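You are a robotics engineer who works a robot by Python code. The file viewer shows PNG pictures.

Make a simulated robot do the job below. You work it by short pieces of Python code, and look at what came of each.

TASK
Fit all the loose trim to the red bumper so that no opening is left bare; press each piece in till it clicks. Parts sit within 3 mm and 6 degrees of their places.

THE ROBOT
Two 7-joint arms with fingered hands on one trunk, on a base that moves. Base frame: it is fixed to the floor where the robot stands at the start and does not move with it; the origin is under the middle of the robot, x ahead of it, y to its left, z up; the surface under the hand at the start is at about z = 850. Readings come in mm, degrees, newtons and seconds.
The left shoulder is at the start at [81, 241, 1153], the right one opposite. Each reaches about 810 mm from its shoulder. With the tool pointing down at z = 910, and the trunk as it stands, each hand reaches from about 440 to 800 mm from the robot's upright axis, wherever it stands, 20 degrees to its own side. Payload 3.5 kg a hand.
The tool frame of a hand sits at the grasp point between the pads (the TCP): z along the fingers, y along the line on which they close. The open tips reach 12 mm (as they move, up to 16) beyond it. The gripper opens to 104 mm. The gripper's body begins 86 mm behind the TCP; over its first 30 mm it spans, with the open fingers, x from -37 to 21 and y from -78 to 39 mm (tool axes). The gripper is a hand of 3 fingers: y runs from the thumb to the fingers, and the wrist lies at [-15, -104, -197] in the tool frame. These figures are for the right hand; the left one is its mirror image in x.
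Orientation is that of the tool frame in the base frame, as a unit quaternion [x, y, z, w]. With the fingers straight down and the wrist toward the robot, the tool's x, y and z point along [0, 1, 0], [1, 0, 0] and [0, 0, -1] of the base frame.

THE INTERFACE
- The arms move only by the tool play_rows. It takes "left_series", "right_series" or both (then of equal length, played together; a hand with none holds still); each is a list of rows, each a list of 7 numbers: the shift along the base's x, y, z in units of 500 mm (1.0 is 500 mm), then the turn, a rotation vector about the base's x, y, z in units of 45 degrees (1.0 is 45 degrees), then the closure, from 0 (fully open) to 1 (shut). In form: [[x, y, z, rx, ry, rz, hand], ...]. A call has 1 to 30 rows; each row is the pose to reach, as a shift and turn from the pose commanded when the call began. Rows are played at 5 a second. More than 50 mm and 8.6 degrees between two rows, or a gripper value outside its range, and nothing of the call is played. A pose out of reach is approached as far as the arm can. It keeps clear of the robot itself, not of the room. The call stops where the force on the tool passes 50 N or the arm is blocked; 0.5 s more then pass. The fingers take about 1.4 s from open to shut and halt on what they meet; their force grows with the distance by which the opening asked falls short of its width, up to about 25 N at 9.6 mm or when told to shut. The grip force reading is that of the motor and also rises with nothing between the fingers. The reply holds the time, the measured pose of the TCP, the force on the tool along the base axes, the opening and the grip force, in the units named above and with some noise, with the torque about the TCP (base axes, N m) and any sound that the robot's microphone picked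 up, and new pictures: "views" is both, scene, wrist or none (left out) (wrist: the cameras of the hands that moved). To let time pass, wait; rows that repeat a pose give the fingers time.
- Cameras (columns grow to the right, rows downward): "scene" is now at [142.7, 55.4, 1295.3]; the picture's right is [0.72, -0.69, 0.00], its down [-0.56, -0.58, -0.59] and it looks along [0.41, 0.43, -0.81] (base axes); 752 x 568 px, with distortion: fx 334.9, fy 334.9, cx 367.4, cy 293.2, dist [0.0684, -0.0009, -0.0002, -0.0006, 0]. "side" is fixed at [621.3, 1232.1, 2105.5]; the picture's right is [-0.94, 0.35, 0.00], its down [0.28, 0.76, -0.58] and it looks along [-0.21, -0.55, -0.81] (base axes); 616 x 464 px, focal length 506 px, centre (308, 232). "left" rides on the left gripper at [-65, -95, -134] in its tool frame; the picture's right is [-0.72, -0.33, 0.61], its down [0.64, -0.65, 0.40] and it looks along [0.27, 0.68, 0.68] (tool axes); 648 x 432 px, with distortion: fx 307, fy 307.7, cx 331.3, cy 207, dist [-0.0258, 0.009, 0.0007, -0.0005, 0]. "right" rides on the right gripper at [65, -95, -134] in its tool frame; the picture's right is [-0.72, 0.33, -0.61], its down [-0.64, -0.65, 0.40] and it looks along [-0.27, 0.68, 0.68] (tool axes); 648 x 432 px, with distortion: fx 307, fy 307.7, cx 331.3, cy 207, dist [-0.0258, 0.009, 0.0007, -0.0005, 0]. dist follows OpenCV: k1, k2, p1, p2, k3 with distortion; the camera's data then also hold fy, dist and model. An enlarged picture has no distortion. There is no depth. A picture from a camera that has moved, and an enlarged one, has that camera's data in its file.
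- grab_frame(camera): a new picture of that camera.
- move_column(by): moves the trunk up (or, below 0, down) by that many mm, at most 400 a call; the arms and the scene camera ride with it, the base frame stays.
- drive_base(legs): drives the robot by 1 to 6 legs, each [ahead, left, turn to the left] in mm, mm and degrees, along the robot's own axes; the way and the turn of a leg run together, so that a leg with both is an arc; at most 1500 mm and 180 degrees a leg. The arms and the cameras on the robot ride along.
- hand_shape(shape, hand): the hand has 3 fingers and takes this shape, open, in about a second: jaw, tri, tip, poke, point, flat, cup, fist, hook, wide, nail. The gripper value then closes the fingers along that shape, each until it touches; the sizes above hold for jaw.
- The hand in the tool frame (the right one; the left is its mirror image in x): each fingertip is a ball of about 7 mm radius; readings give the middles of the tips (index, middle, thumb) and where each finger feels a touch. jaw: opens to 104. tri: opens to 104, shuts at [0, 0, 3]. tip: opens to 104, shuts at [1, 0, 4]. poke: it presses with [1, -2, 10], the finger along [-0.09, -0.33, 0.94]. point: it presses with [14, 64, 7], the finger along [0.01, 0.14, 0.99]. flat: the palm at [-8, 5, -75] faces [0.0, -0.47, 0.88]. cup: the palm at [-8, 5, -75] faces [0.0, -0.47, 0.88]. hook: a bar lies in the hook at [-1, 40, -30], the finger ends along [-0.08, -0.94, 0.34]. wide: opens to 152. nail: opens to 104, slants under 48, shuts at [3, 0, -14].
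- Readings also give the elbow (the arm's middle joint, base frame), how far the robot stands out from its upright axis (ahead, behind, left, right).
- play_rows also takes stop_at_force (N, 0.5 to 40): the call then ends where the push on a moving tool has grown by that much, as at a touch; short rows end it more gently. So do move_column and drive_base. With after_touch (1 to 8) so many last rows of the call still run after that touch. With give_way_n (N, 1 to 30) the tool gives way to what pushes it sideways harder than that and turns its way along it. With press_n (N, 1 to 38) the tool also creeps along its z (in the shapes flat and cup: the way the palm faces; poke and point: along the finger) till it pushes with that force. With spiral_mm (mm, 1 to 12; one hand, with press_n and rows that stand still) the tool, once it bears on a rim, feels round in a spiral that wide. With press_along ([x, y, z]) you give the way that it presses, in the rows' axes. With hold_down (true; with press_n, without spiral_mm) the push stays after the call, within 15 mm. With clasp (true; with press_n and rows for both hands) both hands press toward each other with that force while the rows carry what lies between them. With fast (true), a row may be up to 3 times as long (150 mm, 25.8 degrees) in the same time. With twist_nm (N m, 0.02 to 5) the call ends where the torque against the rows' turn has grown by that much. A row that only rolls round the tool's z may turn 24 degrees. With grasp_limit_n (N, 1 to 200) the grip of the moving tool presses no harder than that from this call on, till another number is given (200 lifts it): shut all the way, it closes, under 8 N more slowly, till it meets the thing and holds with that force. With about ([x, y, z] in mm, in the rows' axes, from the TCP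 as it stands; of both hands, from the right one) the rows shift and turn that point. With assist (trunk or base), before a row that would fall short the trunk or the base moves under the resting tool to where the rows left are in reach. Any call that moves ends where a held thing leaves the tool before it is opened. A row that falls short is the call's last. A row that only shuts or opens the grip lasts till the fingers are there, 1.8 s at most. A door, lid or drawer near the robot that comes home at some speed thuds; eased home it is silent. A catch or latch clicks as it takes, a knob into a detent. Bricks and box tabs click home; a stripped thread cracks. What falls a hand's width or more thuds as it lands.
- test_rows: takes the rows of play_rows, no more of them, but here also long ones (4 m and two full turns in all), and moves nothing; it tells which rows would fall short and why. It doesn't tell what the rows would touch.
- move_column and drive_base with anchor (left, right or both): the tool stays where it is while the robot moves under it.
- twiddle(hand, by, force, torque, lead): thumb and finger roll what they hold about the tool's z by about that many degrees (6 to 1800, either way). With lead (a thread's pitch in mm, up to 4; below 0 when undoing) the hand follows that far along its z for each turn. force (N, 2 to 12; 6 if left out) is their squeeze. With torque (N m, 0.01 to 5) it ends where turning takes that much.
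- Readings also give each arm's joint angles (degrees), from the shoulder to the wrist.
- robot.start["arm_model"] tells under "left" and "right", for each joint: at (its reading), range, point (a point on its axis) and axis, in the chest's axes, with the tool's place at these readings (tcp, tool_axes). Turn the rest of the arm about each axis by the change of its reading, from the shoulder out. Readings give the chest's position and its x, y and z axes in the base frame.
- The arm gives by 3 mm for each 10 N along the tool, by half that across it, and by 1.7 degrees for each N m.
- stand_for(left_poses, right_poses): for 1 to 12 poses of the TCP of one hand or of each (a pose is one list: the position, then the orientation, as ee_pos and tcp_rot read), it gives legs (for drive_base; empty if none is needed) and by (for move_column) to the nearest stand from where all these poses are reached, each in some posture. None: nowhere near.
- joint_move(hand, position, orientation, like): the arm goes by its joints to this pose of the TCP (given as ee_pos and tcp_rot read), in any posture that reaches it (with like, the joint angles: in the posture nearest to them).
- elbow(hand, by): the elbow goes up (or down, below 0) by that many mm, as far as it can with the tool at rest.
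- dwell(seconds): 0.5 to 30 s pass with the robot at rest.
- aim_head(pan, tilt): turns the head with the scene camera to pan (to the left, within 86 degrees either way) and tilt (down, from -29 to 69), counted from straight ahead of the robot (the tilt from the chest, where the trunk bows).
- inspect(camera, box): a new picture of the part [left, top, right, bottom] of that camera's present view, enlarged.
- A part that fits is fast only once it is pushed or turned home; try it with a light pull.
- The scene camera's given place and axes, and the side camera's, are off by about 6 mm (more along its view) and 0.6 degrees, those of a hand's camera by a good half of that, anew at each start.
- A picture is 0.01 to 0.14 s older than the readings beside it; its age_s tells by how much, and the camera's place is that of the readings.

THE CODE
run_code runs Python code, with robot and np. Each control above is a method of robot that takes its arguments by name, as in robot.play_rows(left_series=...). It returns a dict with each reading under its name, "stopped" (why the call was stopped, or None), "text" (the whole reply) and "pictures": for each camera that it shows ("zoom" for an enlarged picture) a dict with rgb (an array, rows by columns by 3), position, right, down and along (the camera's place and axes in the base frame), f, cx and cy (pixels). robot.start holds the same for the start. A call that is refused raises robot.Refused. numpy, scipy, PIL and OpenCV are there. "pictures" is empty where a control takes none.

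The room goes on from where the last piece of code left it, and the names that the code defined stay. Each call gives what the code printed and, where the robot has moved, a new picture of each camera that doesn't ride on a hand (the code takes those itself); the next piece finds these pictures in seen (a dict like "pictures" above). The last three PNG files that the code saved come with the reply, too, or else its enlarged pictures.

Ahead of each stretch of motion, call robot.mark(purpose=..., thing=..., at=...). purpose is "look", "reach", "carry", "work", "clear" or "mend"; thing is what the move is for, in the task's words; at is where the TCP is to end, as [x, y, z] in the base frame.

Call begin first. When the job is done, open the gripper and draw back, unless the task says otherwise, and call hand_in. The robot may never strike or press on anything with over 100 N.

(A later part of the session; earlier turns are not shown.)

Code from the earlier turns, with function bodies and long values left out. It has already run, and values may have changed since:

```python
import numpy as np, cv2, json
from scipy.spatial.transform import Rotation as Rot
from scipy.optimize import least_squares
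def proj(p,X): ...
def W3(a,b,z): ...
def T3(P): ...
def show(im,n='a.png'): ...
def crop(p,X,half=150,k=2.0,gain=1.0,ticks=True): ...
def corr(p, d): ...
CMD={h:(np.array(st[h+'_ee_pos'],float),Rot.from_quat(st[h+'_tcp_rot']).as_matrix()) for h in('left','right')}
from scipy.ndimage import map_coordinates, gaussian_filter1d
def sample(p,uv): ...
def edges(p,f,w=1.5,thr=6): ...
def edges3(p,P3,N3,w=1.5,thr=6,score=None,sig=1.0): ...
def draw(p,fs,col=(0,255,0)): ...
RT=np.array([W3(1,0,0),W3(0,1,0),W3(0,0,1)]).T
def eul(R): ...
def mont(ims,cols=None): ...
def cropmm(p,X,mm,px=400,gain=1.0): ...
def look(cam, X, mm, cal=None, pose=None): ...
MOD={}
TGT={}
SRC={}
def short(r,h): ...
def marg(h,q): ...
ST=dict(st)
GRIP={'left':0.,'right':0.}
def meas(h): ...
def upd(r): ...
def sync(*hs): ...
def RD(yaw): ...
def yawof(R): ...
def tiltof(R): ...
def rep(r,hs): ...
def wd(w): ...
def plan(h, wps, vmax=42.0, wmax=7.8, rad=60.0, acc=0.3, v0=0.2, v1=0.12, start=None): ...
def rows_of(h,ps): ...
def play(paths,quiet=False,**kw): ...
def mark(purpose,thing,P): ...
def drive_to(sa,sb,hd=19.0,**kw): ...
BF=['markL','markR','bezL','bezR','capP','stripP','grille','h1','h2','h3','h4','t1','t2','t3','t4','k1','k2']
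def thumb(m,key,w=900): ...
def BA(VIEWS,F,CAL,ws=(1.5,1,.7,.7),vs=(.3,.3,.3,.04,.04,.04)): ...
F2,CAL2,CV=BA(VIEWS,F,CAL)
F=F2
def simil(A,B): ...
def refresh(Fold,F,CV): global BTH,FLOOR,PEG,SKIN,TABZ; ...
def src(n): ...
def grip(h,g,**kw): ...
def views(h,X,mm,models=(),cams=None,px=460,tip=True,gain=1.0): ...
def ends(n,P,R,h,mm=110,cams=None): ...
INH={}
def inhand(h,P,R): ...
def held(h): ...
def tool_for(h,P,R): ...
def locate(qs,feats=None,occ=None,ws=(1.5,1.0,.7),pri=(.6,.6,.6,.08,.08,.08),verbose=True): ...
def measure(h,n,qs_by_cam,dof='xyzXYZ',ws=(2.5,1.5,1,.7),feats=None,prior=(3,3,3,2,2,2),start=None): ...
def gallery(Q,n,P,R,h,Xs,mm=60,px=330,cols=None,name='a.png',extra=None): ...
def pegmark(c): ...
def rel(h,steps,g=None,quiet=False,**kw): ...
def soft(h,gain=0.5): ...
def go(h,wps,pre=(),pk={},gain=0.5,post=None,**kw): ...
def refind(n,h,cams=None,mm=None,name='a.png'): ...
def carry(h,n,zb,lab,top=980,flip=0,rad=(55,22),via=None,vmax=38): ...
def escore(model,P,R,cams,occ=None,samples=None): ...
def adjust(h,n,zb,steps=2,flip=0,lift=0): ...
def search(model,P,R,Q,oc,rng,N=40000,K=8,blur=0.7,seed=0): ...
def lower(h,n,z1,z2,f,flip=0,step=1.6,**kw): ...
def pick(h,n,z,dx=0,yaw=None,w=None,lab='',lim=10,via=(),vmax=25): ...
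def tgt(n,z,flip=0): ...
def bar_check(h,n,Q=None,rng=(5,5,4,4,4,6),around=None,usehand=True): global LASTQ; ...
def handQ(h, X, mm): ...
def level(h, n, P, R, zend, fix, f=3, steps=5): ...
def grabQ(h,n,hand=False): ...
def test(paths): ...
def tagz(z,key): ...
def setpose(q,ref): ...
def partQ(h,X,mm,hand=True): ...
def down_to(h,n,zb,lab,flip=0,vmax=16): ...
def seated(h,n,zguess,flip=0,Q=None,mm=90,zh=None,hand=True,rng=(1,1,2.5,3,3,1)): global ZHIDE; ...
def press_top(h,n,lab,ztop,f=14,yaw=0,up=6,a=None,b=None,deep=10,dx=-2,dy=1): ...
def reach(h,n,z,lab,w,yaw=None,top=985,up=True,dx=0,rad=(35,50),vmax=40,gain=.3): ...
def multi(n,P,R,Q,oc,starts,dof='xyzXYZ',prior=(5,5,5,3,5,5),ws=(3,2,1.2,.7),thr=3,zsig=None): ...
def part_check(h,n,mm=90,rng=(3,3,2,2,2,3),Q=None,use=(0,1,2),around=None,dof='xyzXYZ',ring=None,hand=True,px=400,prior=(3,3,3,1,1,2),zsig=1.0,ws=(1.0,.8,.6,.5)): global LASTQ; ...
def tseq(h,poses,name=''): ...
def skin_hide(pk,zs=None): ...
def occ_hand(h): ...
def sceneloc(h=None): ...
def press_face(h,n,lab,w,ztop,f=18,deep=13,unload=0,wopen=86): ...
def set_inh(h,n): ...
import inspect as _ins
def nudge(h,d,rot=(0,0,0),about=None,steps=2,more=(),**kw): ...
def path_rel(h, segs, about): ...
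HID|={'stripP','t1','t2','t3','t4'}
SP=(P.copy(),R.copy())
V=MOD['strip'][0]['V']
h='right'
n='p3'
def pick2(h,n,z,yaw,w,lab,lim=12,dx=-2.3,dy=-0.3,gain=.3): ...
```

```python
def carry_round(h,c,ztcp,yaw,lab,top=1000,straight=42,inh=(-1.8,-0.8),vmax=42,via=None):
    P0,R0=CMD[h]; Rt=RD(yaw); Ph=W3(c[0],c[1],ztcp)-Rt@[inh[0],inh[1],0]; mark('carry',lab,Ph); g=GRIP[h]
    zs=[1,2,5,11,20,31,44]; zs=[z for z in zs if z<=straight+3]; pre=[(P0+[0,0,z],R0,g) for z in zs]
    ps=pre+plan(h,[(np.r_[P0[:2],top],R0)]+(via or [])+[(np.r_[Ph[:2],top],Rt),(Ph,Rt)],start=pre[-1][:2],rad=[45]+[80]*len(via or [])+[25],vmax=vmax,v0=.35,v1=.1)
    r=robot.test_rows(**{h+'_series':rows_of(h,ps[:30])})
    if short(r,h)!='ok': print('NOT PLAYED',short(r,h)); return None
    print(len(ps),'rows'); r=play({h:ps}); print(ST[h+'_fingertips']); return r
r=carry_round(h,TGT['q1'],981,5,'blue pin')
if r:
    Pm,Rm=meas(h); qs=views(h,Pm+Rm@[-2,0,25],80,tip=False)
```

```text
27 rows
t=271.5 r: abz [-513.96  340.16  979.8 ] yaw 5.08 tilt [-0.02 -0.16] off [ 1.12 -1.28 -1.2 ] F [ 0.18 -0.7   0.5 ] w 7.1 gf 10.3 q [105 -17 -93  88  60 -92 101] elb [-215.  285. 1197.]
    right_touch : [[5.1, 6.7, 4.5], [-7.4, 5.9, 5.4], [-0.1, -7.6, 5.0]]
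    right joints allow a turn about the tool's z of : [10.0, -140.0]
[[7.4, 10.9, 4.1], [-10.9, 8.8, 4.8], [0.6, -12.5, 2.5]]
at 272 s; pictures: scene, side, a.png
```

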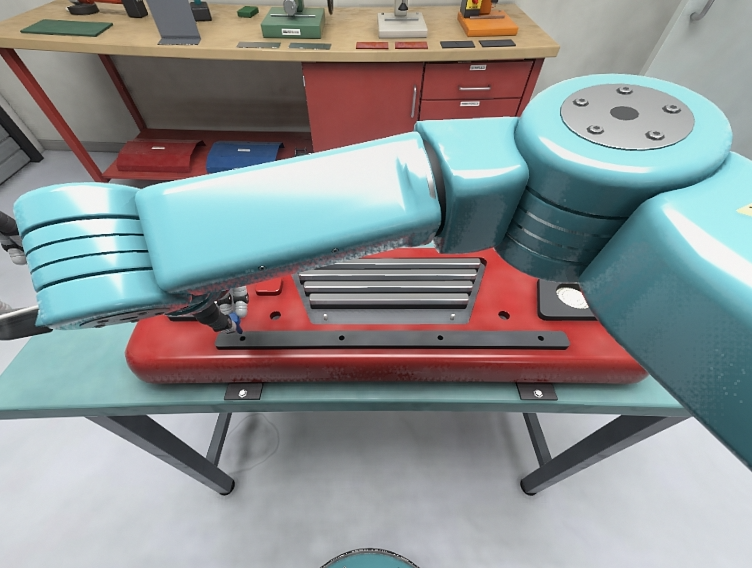

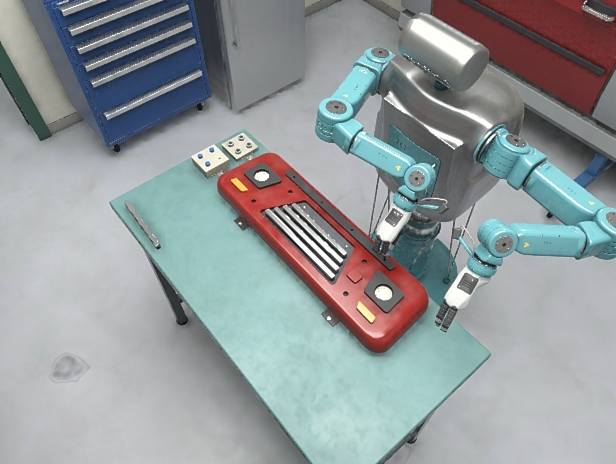

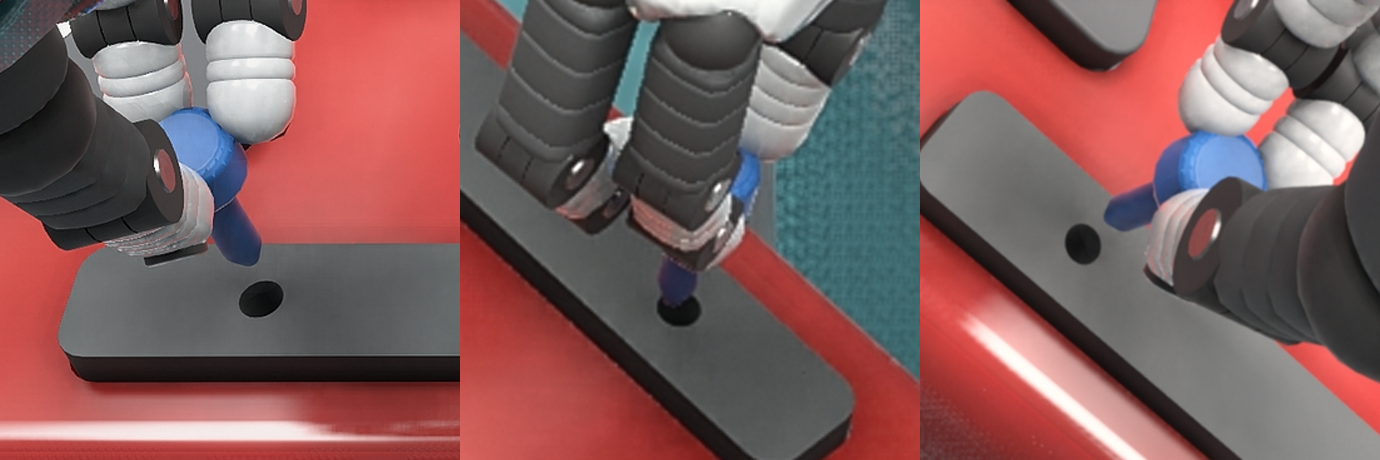

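```python
Q=partQ(h,Pm+Rm@[-2,0,28],70)
ims=[]
for q in Q:
    c=cropmm(q,Pm+Rm@[-2,0,30],50,500,gain=1.5); c['rgb'][:]=draw(c,[F['u1'],F['stripT']],(255,0,255)); ims.append(c['rgb'])
show(mont(ims))
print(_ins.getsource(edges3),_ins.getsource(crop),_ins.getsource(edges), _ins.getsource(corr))
```

```text
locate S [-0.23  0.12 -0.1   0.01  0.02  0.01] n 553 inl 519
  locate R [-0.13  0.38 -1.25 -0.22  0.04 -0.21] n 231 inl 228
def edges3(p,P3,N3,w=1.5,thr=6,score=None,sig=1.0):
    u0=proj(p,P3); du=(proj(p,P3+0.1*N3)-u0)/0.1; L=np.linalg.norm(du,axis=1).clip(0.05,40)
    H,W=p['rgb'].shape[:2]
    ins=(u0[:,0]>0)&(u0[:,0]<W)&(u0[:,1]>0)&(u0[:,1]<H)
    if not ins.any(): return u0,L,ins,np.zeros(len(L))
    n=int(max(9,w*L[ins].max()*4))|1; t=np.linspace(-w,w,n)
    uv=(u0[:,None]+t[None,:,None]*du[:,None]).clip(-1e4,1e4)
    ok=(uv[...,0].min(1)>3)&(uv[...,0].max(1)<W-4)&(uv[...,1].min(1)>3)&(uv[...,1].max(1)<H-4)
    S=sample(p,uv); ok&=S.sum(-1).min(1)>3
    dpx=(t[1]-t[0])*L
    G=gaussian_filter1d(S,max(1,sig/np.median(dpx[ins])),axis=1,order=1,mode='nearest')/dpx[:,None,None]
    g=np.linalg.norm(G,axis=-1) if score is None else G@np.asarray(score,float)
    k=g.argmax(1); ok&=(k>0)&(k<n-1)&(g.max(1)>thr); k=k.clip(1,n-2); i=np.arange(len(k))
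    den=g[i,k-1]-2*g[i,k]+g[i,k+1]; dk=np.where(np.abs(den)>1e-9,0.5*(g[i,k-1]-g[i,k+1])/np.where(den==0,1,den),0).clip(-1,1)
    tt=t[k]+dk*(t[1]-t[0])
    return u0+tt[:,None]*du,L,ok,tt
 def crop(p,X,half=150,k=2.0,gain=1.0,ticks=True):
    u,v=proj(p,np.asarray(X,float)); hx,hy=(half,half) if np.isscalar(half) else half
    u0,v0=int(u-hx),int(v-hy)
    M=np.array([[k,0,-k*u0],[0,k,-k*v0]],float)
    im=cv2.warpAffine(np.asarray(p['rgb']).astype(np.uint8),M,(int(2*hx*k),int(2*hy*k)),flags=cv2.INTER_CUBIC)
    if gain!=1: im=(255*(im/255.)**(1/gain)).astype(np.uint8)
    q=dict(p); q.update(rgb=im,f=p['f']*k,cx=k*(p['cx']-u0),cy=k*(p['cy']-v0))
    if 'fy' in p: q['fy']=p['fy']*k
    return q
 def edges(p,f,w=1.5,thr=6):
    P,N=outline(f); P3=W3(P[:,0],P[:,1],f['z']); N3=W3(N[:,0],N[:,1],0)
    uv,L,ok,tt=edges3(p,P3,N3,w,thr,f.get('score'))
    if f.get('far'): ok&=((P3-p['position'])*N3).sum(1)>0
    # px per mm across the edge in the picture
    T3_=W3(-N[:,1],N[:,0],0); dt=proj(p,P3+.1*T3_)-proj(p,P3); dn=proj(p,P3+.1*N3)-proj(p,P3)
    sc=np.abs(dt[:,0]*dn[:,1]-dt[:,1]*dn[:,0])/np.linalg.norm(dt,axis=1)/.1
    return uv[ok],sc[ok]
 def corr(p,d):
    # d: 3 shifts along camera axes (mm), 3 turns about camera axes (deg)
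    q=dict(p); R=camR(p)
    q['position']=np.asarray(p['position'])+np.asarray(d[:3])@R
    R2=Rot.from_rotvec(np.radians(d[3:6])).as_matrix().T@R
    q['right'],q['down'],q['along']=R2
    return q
at 272 s; pictures: a.png
```

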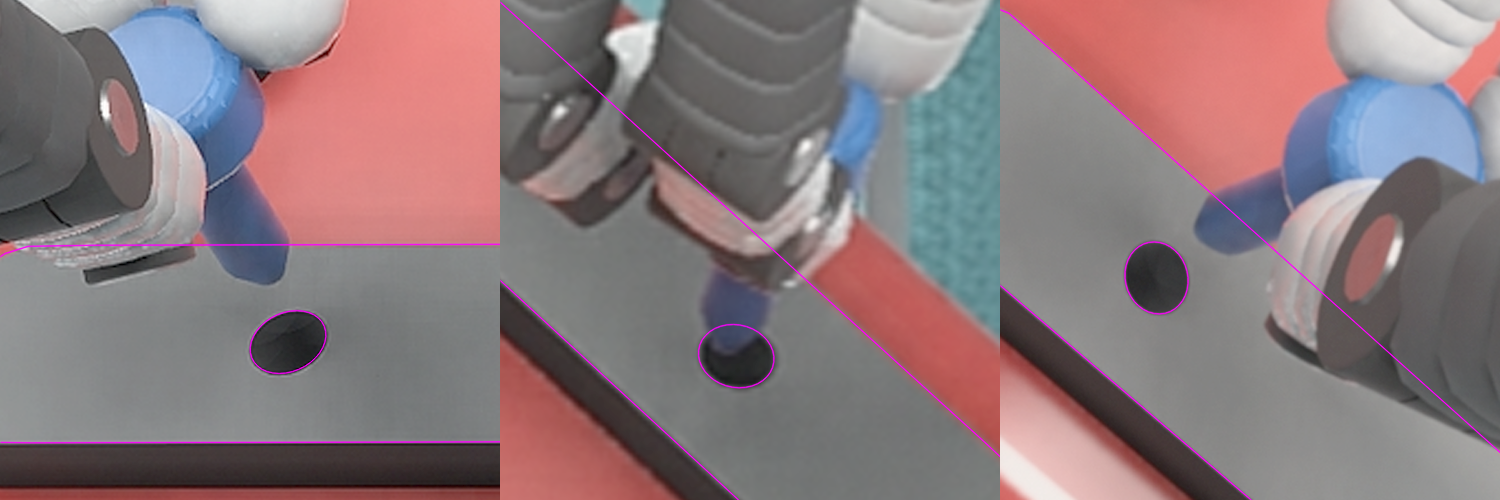

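```python
from scipy.spatial import ConvexHull
_th=np.linspace(0,2*np.pi,72,endpoint=False)
def rev_hull(p,P,R,prof):
    X=np.concatenate([np.c_[r*np.cos(_th),r*np.sin(_th),np.full(len(_th),z)] for r,z in prof]); Xw=P+X@R.T; u=proj(p,Xw); H=ConvexHull(u)
    return u[H.vertices],Xw[H.vertices],H.equations
def hsd(eq,uv): return (uv@eq[:,:2].T+eq[:,2]).max(1)
def pin_prof(s):  # s: stem r, length, taper length, tip r
    return [[(8.35,0),(8.35,8.1),(7.9,9.15),(6.85,9.6)],[(s[0],0),(s[0],-s[1]+s[2]),(s[3],-s[1])]]
def rev_pts(p,P,R,comps,oc,step):
    out=[]; hs=[rev_hull(p,P,R,c) for c in comps]
    for ci,(u,Xw,eq) in enumerate(hs):
        u2=np.r_[u,u[:1]];X2=np.r_[Xw,Xw[:1]]; s=np.r_[0,np.cumsum(np.linalg.norm(np.diff(u2,axis=0),axis=1))]; t=np.arange(0,s[-1],step)
        U=np.c_[np.interp(t,s,u2[:,0]),np.interp(t,s,u2[:,1])]; X=np.stack([np.interp(t,s,X2[:,j]) for j in range(3)],1)
        N=eq[(U@eq[:,:2].T+eq[:,2]).argmax(1),:2]; k=np.ones(len(U),bool)
        for cj in range(ci): k&=hsd(hs[cj][2],U)>step
        if oc is not None: k&=~oc(X,p['position'])
        out.append((U[k],N[k]))
    return out
def revfit(Q,prof,P,R,s,oc,free_s=False,ws=(2.5,1.5,1,.7),score=None,thr=2.5,prior=(4,4,2,8,8),tilt=True):
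    s=np.array(s,float); s0=s.copy(); tot=np.zeros(5)
    def pose(x): return P+RT@x[:3],Rot.from_rotvec(RT@np.radians([x[3],x[4],0])).as_matrix()@R
    for w in ws:
        O=[]
        for p in Q:
            ppm=p['f']/np.dot(P-p['position'],p['along']); H,W=p['rgb'].shape[:2]
            for ci,(U,N) in enumerate(rev_pts(p,P,R,prof(s),oc,.5*ppm)):
                if len(U)==0: continue
                m=int(max(9,w*ppm*4))|1; t=np.linspace(-w*ppm,w*ppm,m); uv=U[:,None]+t[None,:,None]*N[:,None]
                ok=(uv[...,0].min(1)>3)&(uv[...,0].max(1)<W-4)&(uv[...,1].min(1)>3)&(uv[...,1].max(1)<H-4)
                S=sample(p,uv); G=gaussian_filter1d(S,max(1,1./(t[1]-t[0])),axis=1,order=1,mode='nearest')/(t[1]-t[0])
                g=np.linalg.norm(G,axis=-1) if score is None else G@np.asarray(score,float)
                k=g.argmax(1); ok&=(k>0)&(k<m-1)&(g.max(1)>thr)
                if ok.any(): O.append((p,ci,(U+t[k][:,None]*N)[ok],ppm))
        def r(x):
            P2,R2=pose(x); s2=s+x[5:] if free_s else s; c=prof(s2)
            return np.concatenate([hsd(rev_hull(p,P2,R2,c[ci])[2],uv)/np.sqrt(1+(.15*ppm)**2) for p,ci,uv,ppm in O]+[(tot+x[:5])/np.array(prior)]+([(s2-s0)/4] if free_s else []))
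        sol=least_squares(r,np.zeros(5+(len(s) if free_s else 0)),loss='cauchy',f_scale=.8 if w>1.2 else .5,diff_step=None,x_scale=1.0); x=sol.x
        P,R=pose(x); tot+=x[:5]
        if free_s: s=s+x[5:]
    return P,R,s,dict(n=[(o[0]['key'],o[1],len(o[2])) for o in O],inl=int((np.abs(sol.fun)<.8).sum()),err=round(float(np.median(np.abs(sol.fun))),2))
def revshow(Q,prof,P,R,s,X,oc,mm=50,px=440,ring=(),gain=1.4):
    ims=[]
    for q in Q:
        c=cropmm(q,X,mm,px,gain); im=draw(c,[F[k] for k in ring],(255,0,255))
        for U,N in rev_pts(c,P,R,prof(s),oc,6):
            for u in U: cv2.circle(im,(int(u[0]*16),int(u[1]*16)),14,(0,255,0),-1,cv2.LINE_AA,4)
        ims.append(im)
    show(mont(ims))
Pm,Rm=meas(h); res=[]
for tx in(0,4,8):
  for ty in (-3,0,3):
    res.append(revfit(Q,pin_prof,Pm+Rm@[-1.8,-.8,10],RT@Rot.from_euler('xy',[tx,ty],degrees=True).as_matrix(),[3.3,31,5,1.3],None,free_s=True,score=(.7,0,-.7)))
res.sort(key=lambda x:-x[3]['inl']); 
for P,R,s,info in res[:4]: print(T3(P),eul(R),s,info,'tip',T3(P+R@[0,0,-s[1]])-TGT['q1'])
P,R,s,info=res[0]
revshow(Q,pin_prof,P,R,s,P+R@[0,0,-15],None,ring=['u1'])
```

```text
[-513.67  341.84  969.82] [4.9  0.48 0.14] [ 3.37 29.83  4.93  1.42] {'n': [('S', 0, 54), ('S', 1, 46), ('D', 0, 41), ('D', 1, 32), ('R', 0, 61), ('R', 1, 40)], 'inl': 235, 'err': 0.36} tip [-0.71  3.59  7.65]
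[-513.67  341.84  969.84] [4.9  0.51 0.04] [ 3.37 29.93  5.04  1.39] {'n': [('S', 0, 54), ('S', 1, 46), ('D', 0, 42), ('D', 1, 32), ('R', 0, 62), ('R', 1, 40)], 'inl': 235, 'err': 0.35} tip [-0.72  3.6   7.56]
[-513.66  341.83  969.82] [ 4.89  0.52 -0.12] [ 3.37 29.74  4.88 -1.5 ] {'n': [('S', 0, 54), ('S', 1, 46), ('D', 0, 42), ('D', 1, 32), ('R', 0, 62), ('R', 1, 40)], 'inl': 234, 'err': 0.35} tip [-0.71  3.57  7.74]
[-513.67  341.83  969.82] [4.91 0.5  0.11] [ 3.38 29.73  4.91 -1.5 ] {'n': [('S', 0, 54), ('S', 1, 46), ('D', 0, 42), ('D', 1, 30), ('R', 0, 61), ('R', 1, 40)], 'inl': 232, 'err': 0.35} tip [-0.72  3.58  7.76]
at 272 s; pictures: a.png
```

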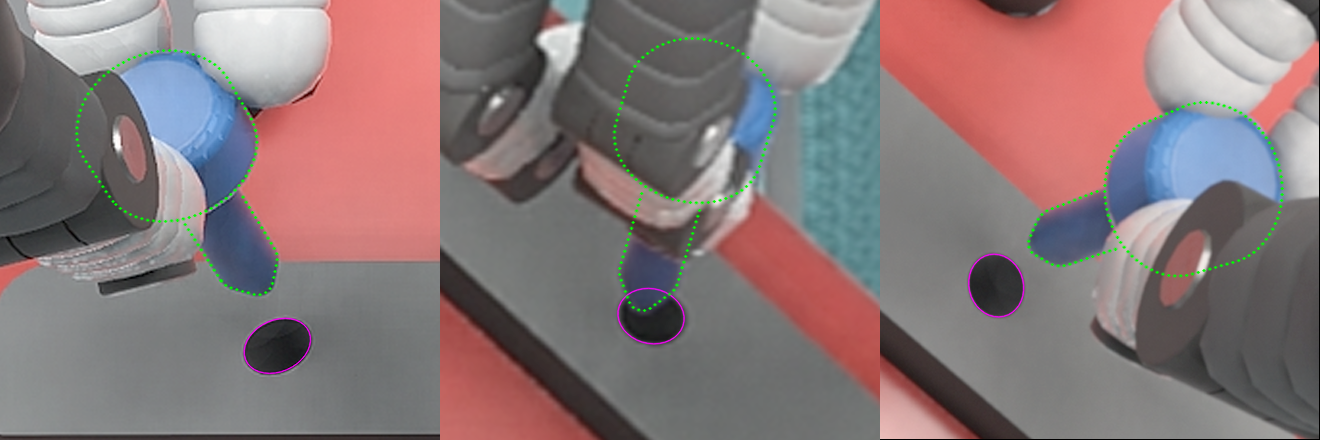

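```python
PS=[3.37,29.9,5,1.4]
def upright_path(h,P,R,c,L,z1,depths,rows=3,fix=1.0):
    # turn the held round part upright, bring its tip over c at height z1, then go down
    ax=R[:,2]; rv=np.cross(ax,[0,0,1]); rv=rv/np.linalg.norm(rv)*np.arcsin(np.linalg.norm(rv))*fix if np.linalg.norm(rv)>1e-6 else rv
    tip=P-ax*L; P0,R0=CMD[h]; Pm=meas(h)[0]; d=W3(c[0],c[1],z1)-tip; ps=[]
    for t in np.arange(1,rows+1)/rows:
        Q_=Rot.from_rotvec(rv*t).as_matrix(); ps.append((P0+d*t+Q_@(Pm-tip)-(Pm-tip),Q_@R0,GRIP[h]))
    P1,R1,g=ps[-1]
    return ps+[(P1-[0,0,z],R1,g) for z in depths]
ps=upright_path(h,P,R,TGT['q1'],PS[1],935.0,[3,6,9.5,13.5,18,22.5,26])
mark('work','blue pin',ps[-1][0]-[0,0,6]); print(test({h:ps}))
r=play({h:ps},stop_at_force=6); print(ST[h+'_fingertips'])
def pin_meas(h,k,P=None,R=None,mm=70,starts=((0,0),(5,0),(-5,0),(0,4),(0,-4)),hide=932.9,show_=True,hand=True):
    Pm,Rm=meas(h); P=Pm+Rm@[-1.8,-.8,10] if P is None else P
    Q=partQ(h,P-[0,0,min(15,(P[2]-932)/2)],mm,hand); oc=lambda X,C: X[:,2]<hide
    res=[revfit(Q,pin_prof,P,RT@Rot.from_euler('xy',t_,degrees=True).as_matrix(),PS,oc,score=(.7,0,-.7)) for t_ in starts]
    res.sort(key=lambda x:-x[3]['inl']); P,R,s,info=res[0]
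    print('head',T3(P)-TGT[k],'tilt',eul(R)[:2],'tip',T3(P+R@[0,0,-s[1]])-TGT[k],info['inl'],info['err'],'in hand',Rm.T@(P-Pm))
    if show_: revshow(Q,pin_prof,P,R,s,P-[0,0,min(12,(P[2]-932)/2-3)],oc,ring=['u'+k[1]],px=400)
    return P,R
P,R=pin_meas(h,'q1',starts=((0,0),))
```

```text
True
t=274.0 r: abz [-513.66  341.01  950.2 ] yaw 5.02 tilt [-4.88 -0.46] off [ 1.05 -0.24  0.02] F [-1.04  0.04 -0.2 ] w 7.9 gf 10.3 q [ 99 -17 -92  85  58 -92  97] elb [-213.  287. 1168.]
    right_touch : [[5.1, 7.6, 4.4], [-7.5, 4.9, 4.8], [1.1, -8.0, 5.3]]
    right joints allow a turn about the tool's z of : [10.0, -130.0]
[[7.4, 10.9, 4.1], [-11.3, 9.0, 3.8], [0.3, -12.7, 3.2]]
  locate S [ 0.08  0.01  0.01 -0.02 -0.    0.  ] n 456 inl 406
  locate R [ 0.11  0.03 -0.7  -0.13  0.02 -0.16] n 137 inl 135
head [ 0.02 -1.28  8.42] tilt [-5.15 -0.14] tip [  0.1   -3.96 -21.36] 106 0.41 in hand [-0.33 -0.73  9.42]
at 274 s; pictures: scene, side, a.png
```

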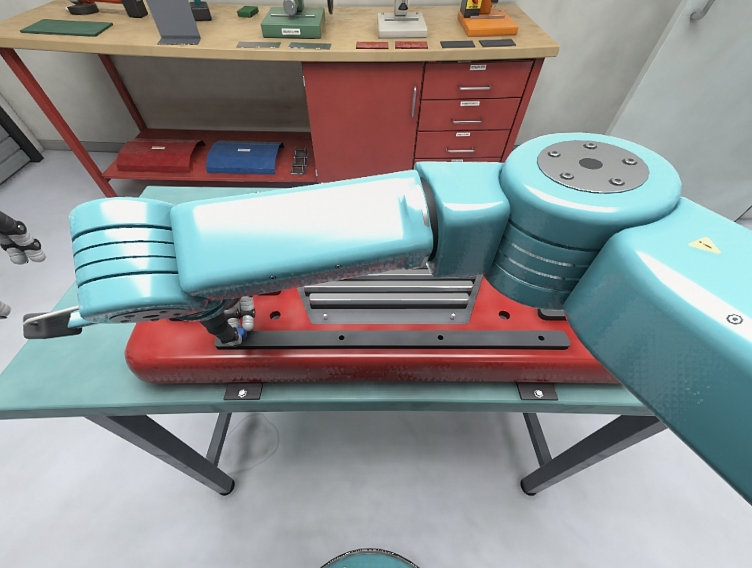

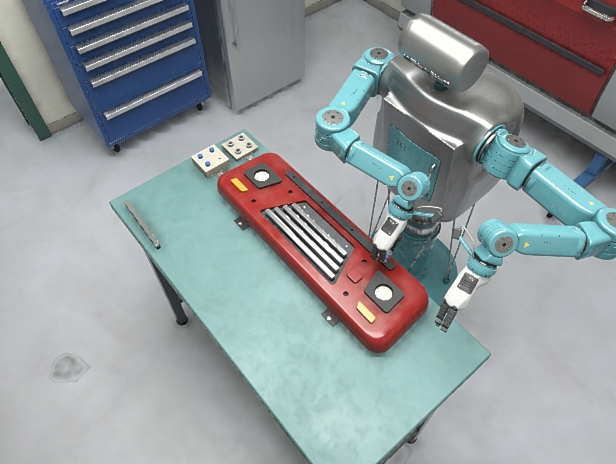

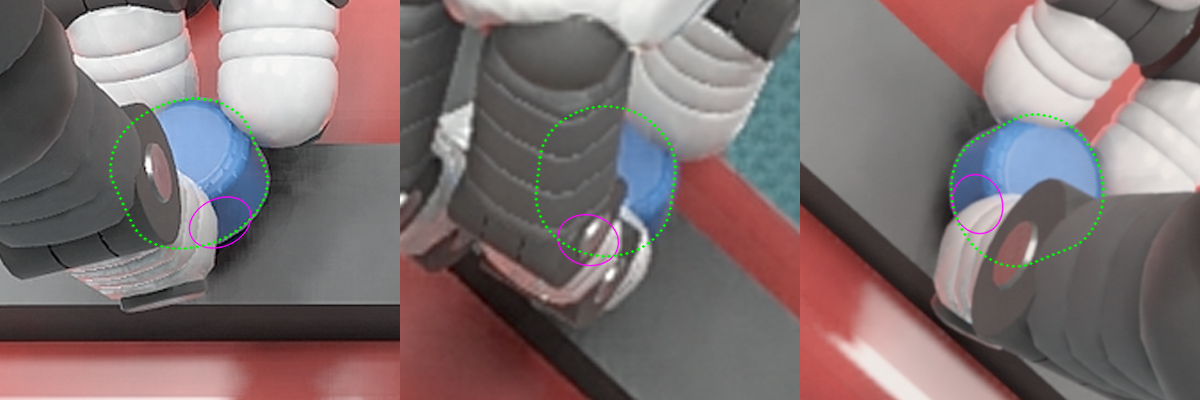

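```python
r=rel(h,[(0,0,-z) for z in (2.5,5,7,9,11,13,15,17)],stop_at_force=16); print(ST[h+'_fingertips'])
P,R=pin_meas(h,'q1',starts=((0,0),))
```

```text
STOPPED: stopped in row 8 (right hand): the force on the tool changed by as much as was asked; the commanded pose now lies on the row's line, as far along as the tool got
t=276.3 r: abz [-514.92  342.29  943.  ] yaw 4.87 tilt [-4.93 -0.21] off [0. 0. 0.] F [-0.29 -0.85  0.8 ] w 8.0 gf 9.7 q [ 98 -17 -93  85  57 -92  97] elb [-216.  289. 1161.]
    right_touch : [[5.2, 7.3, 5.2], [-6.2, 4.8, 4.2], [0.6, -9.2, 4.6]]
    right joints allow a turn about the tool's z of : [10.0, -130.0]
    heard : snap
    stopped in row 8 (right hand) : the force on the tool changed by as much as was asked; the commanded pose now lies on the row's line, as far along as the tool got
[[5.9, 11.6, 4.0], [-10.5, 7.9, 2.5], [-0.3, -12.8, 3.3]]
  locate S [-0.02 -0.06  0.04 -0.02  0.01  0.01] n 426 inl 378
  locate R [ 0.31 -0.21 -1.57 -0.11  0.02 -0.07] n 133 inl 130
head [ 0.41  1.5  -0.19] tilt [20.64  0.45] tip [  0.02  12.04 -28.17] 68 0.6 in hand [-2.15  0.76 10.71]
at 276 s; pictures: scene, side, a.png
```

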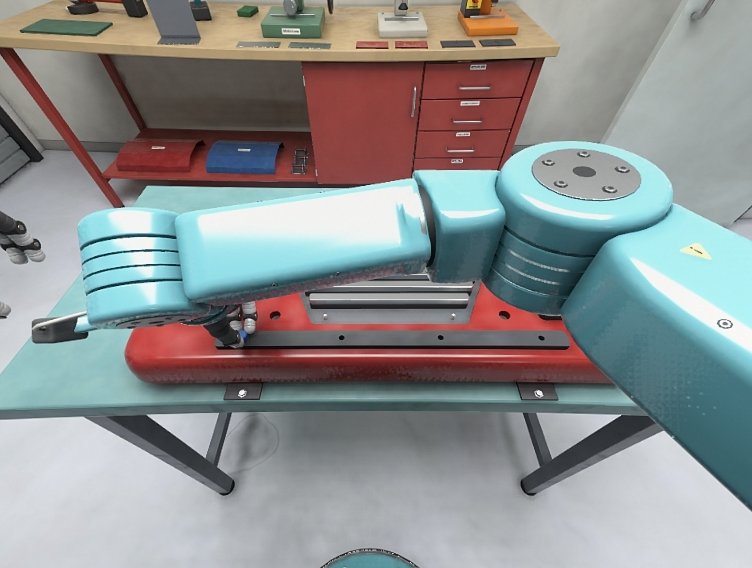

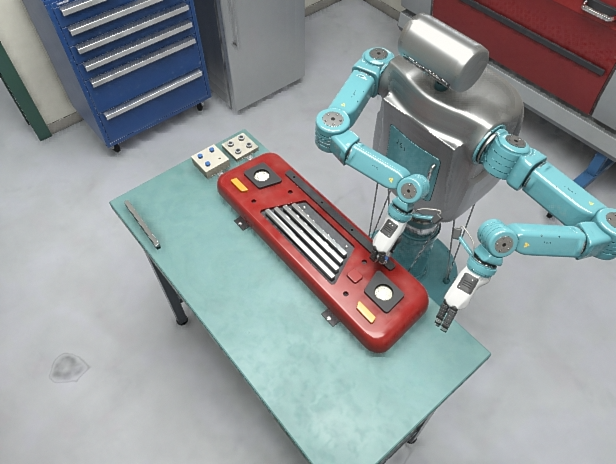

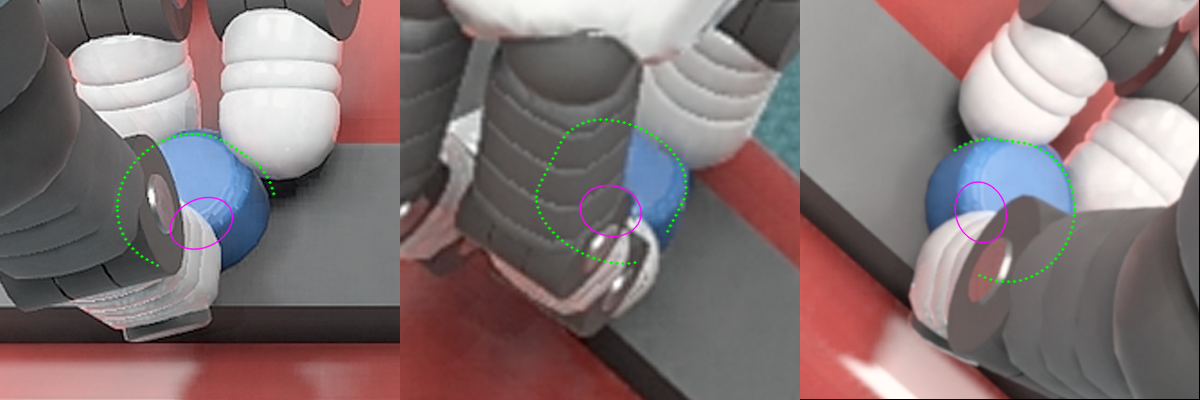

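```python
r=rel(h,[(0,0,1),(0,0,2),(0,0,2.8),(0,0,2.8)],stop_at_force=4); print(ST[h+'_fingertips'])
```

```text
t=277.6 r: abz [-514.12  339.37  944.4 ] yaw 4.87 tilt [-4.86 -0.3 ] off [ 0.79 -2.92 -1.4 ] F [-1.86  0.75 -0.8 ] w 8.5 gf 6.1 q [ 98 -17 -92  85  57 -92  97] elb [-215.  285. 1162.]
    right_touch : [[4.5, 7.0, 5.6], [-8.4, 5.5, 5.2], [0.6, -7.1, 6.2]]
    right joints allow a turn about the tool's z of : [10.0, -130.0]
[[6.8, 10.4, 3.6], [-10.5, 7.9, 2.5], [1.0, -12.4, 3.5]]
at 278 s; pictures: scene, side
```

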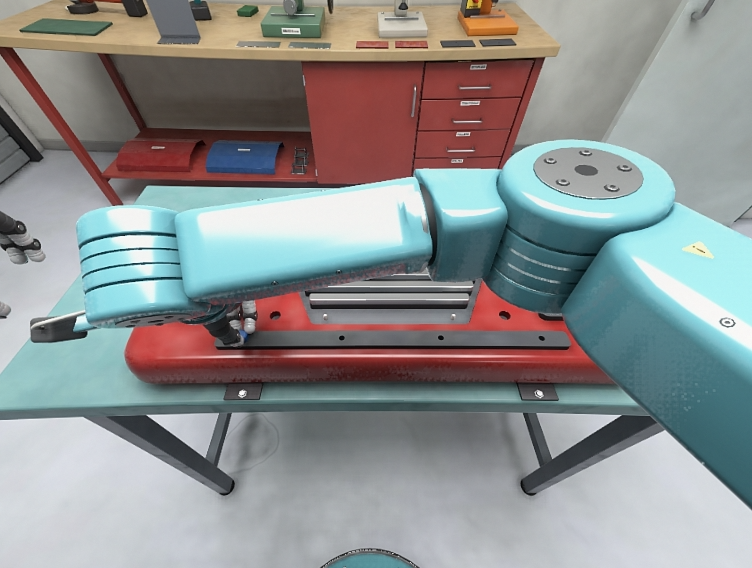

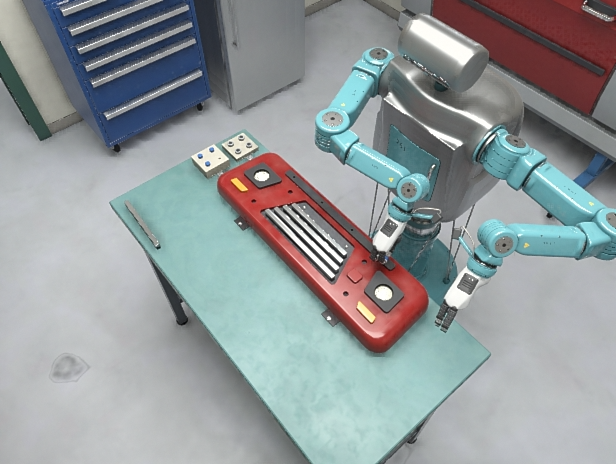

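```python
def release(h,lab,w=27):
    mark('clear',lab,CMD[h][0]+[0,0,25]); r=upd(robot.play_rows(**{h+'_series':[[0,0,0,0,0,0,wd(w)]]})); GRIP[h]=wd(w)
def head_fit(k,prof,s,z0,score=(.7,0,-.7),h='right',cams=('scene','side'),mm=50,c=None,ret=False):
    s_=sceneloc(h); X=W3(*(TGT[k][:2] if c is None else c),z0)
    Q=[setpose(look('scene',X+[0,0,4],mm),s_[0]),setpose(look('side',X+[0,0,4],mm),CV[1])]
    pr=lambda s:prof(s)[:1]
    P,R,s,info=revfit(Q,pr,X,RT,s,None,score=score,prior=(2,2,3,.05,.05),ws=(2,1.2,.8))
    print(k,'seat',T3(P)-T3(X),info['inl'],info['err']); revshow(Q,pr,P,R,s,X+[0,0,4],None,mm=36,px=300); return P
release(h,'blue pin'); n='p4'
r=reach(h,n,913,'blue pin',30,yaw=10,top=990,dx=-2.3,vmax=45,gain=.5)
head_fit('q1',pin_prof,PS,932.45)
```

```text
t=283.3 r: abz [186.72 459.97 912.2 ] yaw 9.92 tilt [ 0.06 -0.25] off [-0.01 -0.71 -0.8 ] F [-0.07 -0.51 -0.9 ] w 29.0 gf 0.0 q [ 92  80 -92  81  98 -44 -13] elb [ 192.   86. 1157.]
    right joints allow a turn about the tool's z of : [150.0, -50.0]
  locate S [ 0.01  0.29  0.04  0.01 -0.    0.01] n 603 inl 560
q1 seat [ 0.06 -0.17  0.46] 236 0.03
at 283 s; pictures: scene, side, a.png
```

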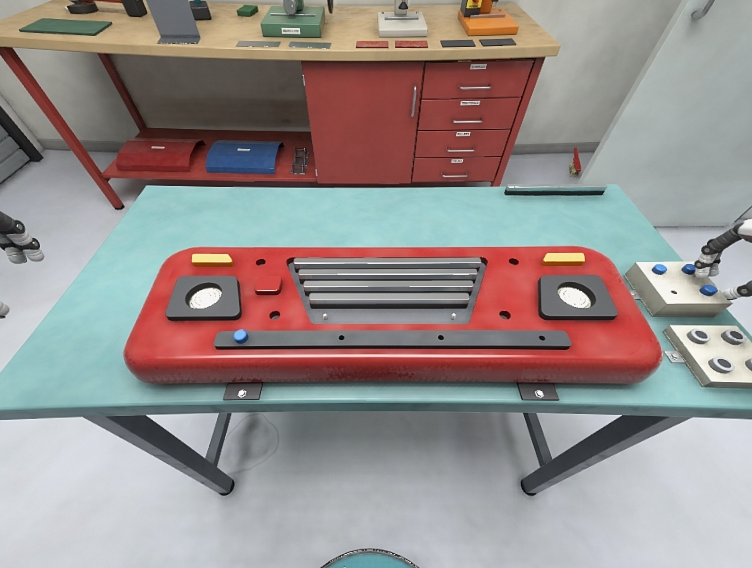

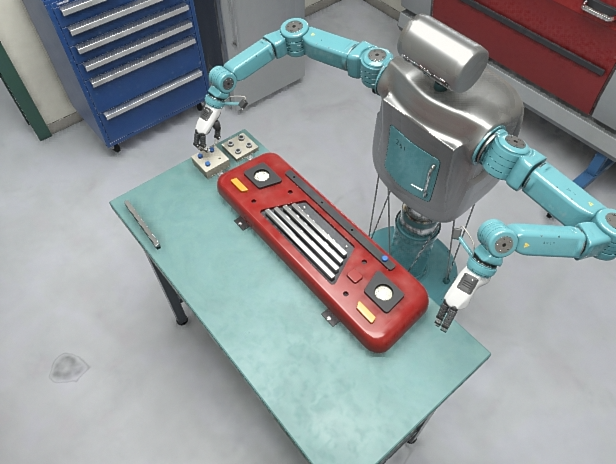

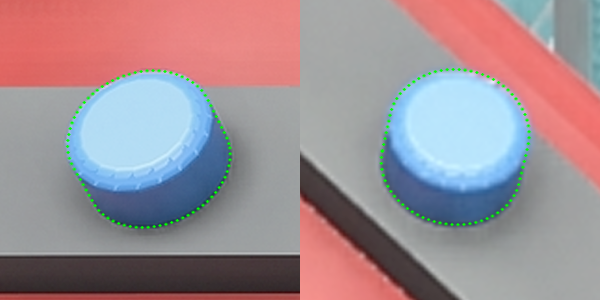

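```python
HID.add('u1')
head_fit('p1',pin_prof,PS,888.3,c=T3(SRC['p1'][0])[:2])
ok=pick2(h,n,898.3,10,24,'blue pin',lim=10); print(ok)
```

```text
locate S [-0.01  0.28  0.03  0.01 -0.    0.01] n 594 inl 556
p1 seat [-0.21 -0.06  0.45] 237 0.22
t=284.6 r: abz [187.52 460.75 899.7 ] yaw 9.92 tilt [-0.1  -0.24] off [ 0.84 -0.22  1.4 ] F [-0.17 -0.79  0.3 ] w 24.9 gf 0.0 q [ 90  80 -93  80  99 -42 -14] elb [ 194.   88. 1148.]
    right joints allow a turn about the tool's z of : [150.0, -50.0]
t=285.7 r: abz [186.74 461.87 898.7 ] yaw 9.92 tilt [-0.01 -0.16] off [0.06 0.89 0.4 ] F [ 0.28 -0.1   1.5 ] w 6.5 gf 10.3 q [ 90  80 -93  80  99 -42 -14] elb [ 194.   88. 1148.]
    left_mean force : [0.03, -0.08, 0.0]
    right_mean force : [0.4, 0.12, 1.42]
    right_touch : [[4.9, 8.4, 7.6], [-7.5, 6.0, 3.4], [-0.1, -7.9, 3.4]]
    right joints allow a turn about the tool's z of : [150.0, -50.0]
tips [[5.6, 11.4, 5.5], [-11.0, 9.9, 4.5], [0.1, -14.0, 3.4]]
True
at 286 s; pictures: scene, side, a.png
```

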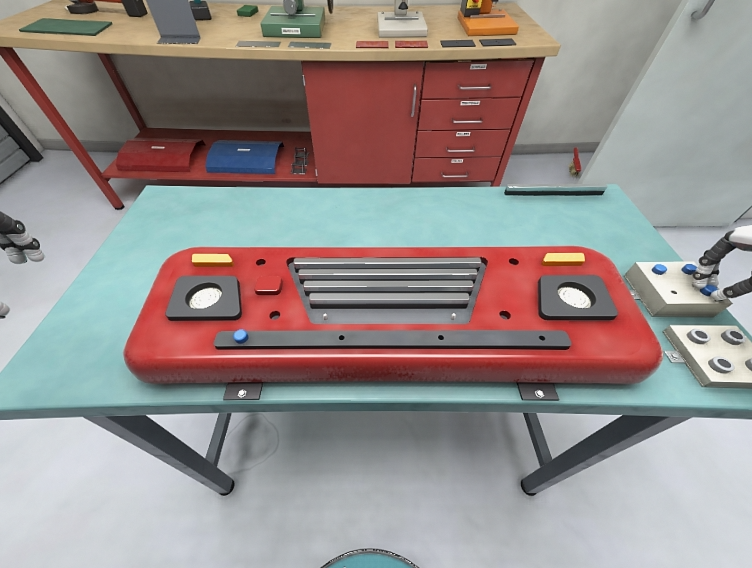

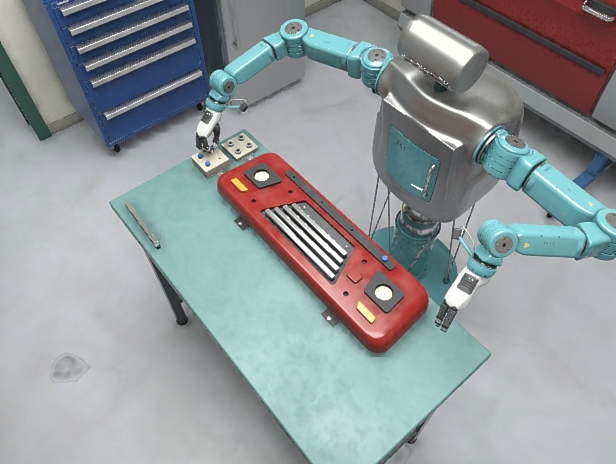

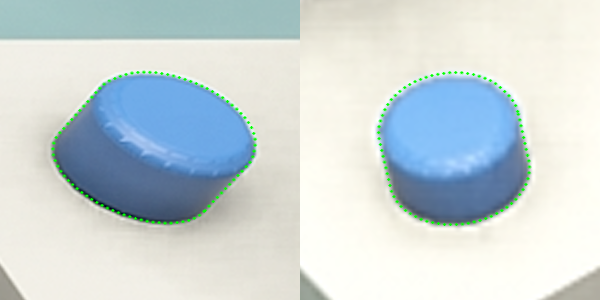

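```python
r=carry_round(h,TGT['q2'],978,3,'blue pin',top=998)
if r: P,R=pin_meas(h,'q2')
```

```text
25 rows
t=291.1 r: abz [-381.08  342.11  978.6 ] yaw 3.02 tilt [0.25 0.05] off [ 0.72 -0.3   0.6 ] F [ 0.63 -0.01  0.  ] w 6.1 gf 9.8 q [ 101    7  -90  118   56 -100  104] elb [ -91.  307. 1180.]
    right_touch : [[3.6, 6.9, 5.1], [-6.1, 6.7, 5.5], [1.2, -6.9, 4.6]]
    right joints allow a turn about the tool's z of : [100.0, -240.0]
[[6.3, 10.3, 5.4], [-11.0, 9.9, 4.5], [1.0, -12.0, 3.0]]
  locate S [-0.7   0.17  0.09  0.01  0.07  0.01] n 390 inl 377
  locate R [ 1.71 -0.04 -0.84 -0.3  -0.14 -0.18] n 332 inl 326
head [ 1.52  1.59 35.12] tilt [3.94 0.57] tip [1.23 3.65 5.29] 155 0.38 in hand [-2.71  1.   11.04]
at 291 s; pictures: scene, side, a.png
```

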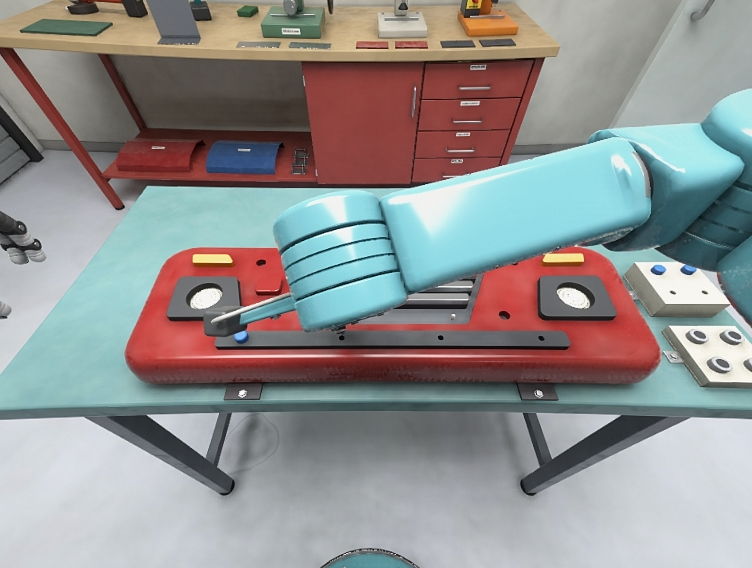

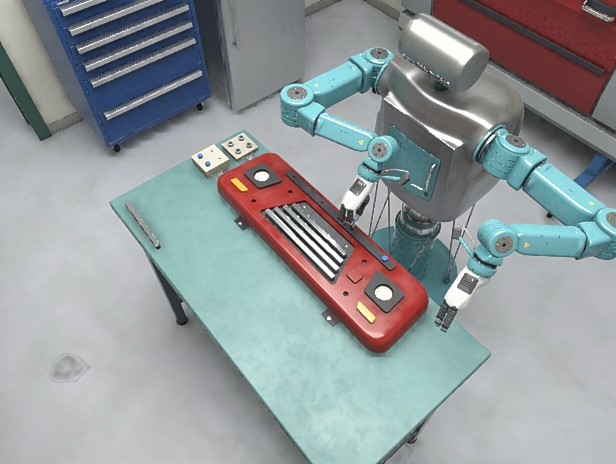

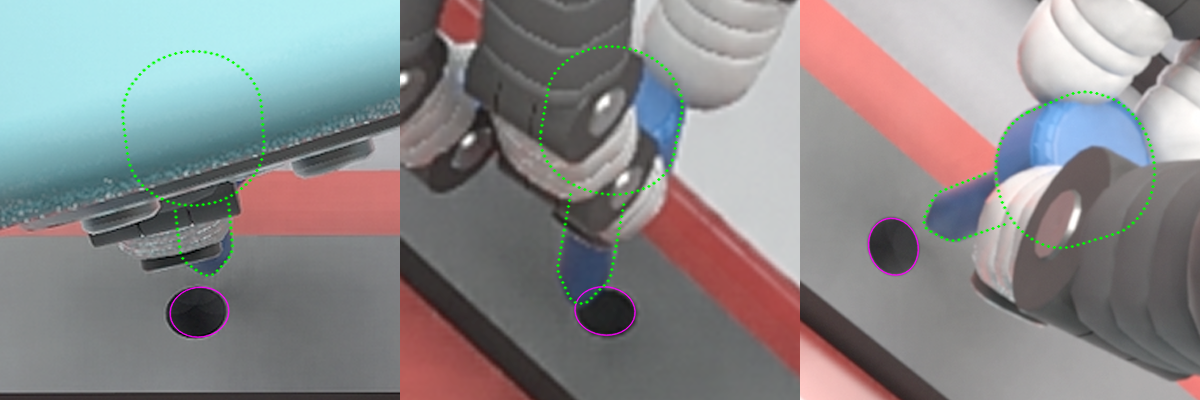

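```python
def pin_in(h,P,R,k):
    ps=upright_path(h,P,R,TGT[k],PS[1],935.0,[3,6,10,14.5,19,23.5,27,29.5,31.5,33.5,35.5,37.5,39.5,41.5,43.5])
    mark('work','blue pin',ps[2][0]-[0,0,32])
    if not test({h:ps}): return
    r=play({h:ps},stop_at_force=15); print(ST[h+'_fingertips']); return r
r=pin_in(h,P,R,'q2')
```

```text
STOPPED: stopped in row 17 (right hand): the force on the tool changed by as much as was asked; the commanded pose now lies on the row's line, as far along as the tool got
t=295.1 r: abz [-382.14  341.2   943.7 ] yaw 2.94 tilt [-3.94 -0.67] off [0. 0. 0.] F [0.41 0.28 1.9 ] w 6.6 gf 10.5 q [ 97   7 -92 114  55 -97 103] elb [ -91.  309. 1154.]
    right_touch : [[4.5, 6.4, 5.1], [-6.3, 7.2, 4.7], [-0.1, -7.8, 4.6]]
    right joints allow a turn about the tool's z of : [100.0, -240.0]
    heard : snap
    stopped in row 17 (right hand) : the force on the tool changed by as much as was asked; the commanded pose now lies on the row's line, as far along as the tool got
[[6.3, 9.3, 3.9], [-11.0, 9.9, 4.5], [-0.2, -13.0, 2.8]]
at 295 s; pictures: scene, side
```

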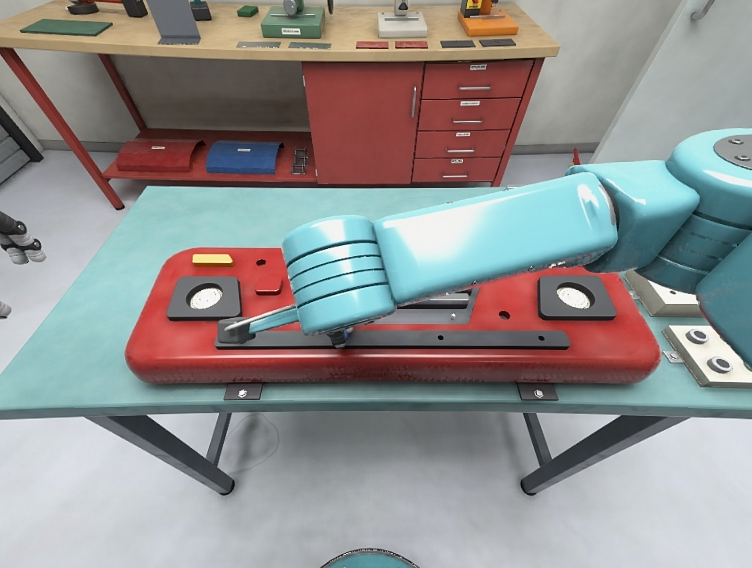

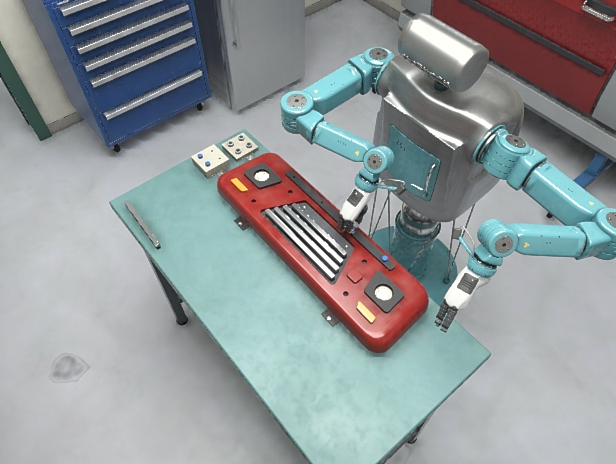

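```python
def tug(h,z=2.4):
    r=rel(h,[(0,0,z/2),(0,0,z)],stop_at_force=4,quiet=True); print('pull F',ST[h+'_contact_force'][2],r.get('heard'))
tug(h); release(h,'blue pin'); n='p1'; HID.add('u2')
r=reach(h,n,913,'blue pin',30,yaw=10,top=990,dx=-2.3,vmax=45,gain=.5)
head_fit('q2',pin_prof,PS,932.45)
```

```text
pull F -1.4 None
t=301.1 r: abz [141.67 505.73 911.7 ] yaw 10.07 tilt [-0.09 -0.07] off [ 1.23 -0.72 -1.3 ] F [-0.47  0.16 -0.1 ] w 26.4 gf 0.1 q [ 86  71 -84  78  90 -46  -5] elb [ 175.  128. 1145.]
    right joints allow a turn about the tool's z of : [140.0, -50.0]
  locate S [-0.42  0.15  0.07  0.01  0.04  0.01] n 560 inl 549
q2 seat [-0.4  -0.2   0.54] 235 0.02
at 301 s; pictures: scene, side, a.png
```

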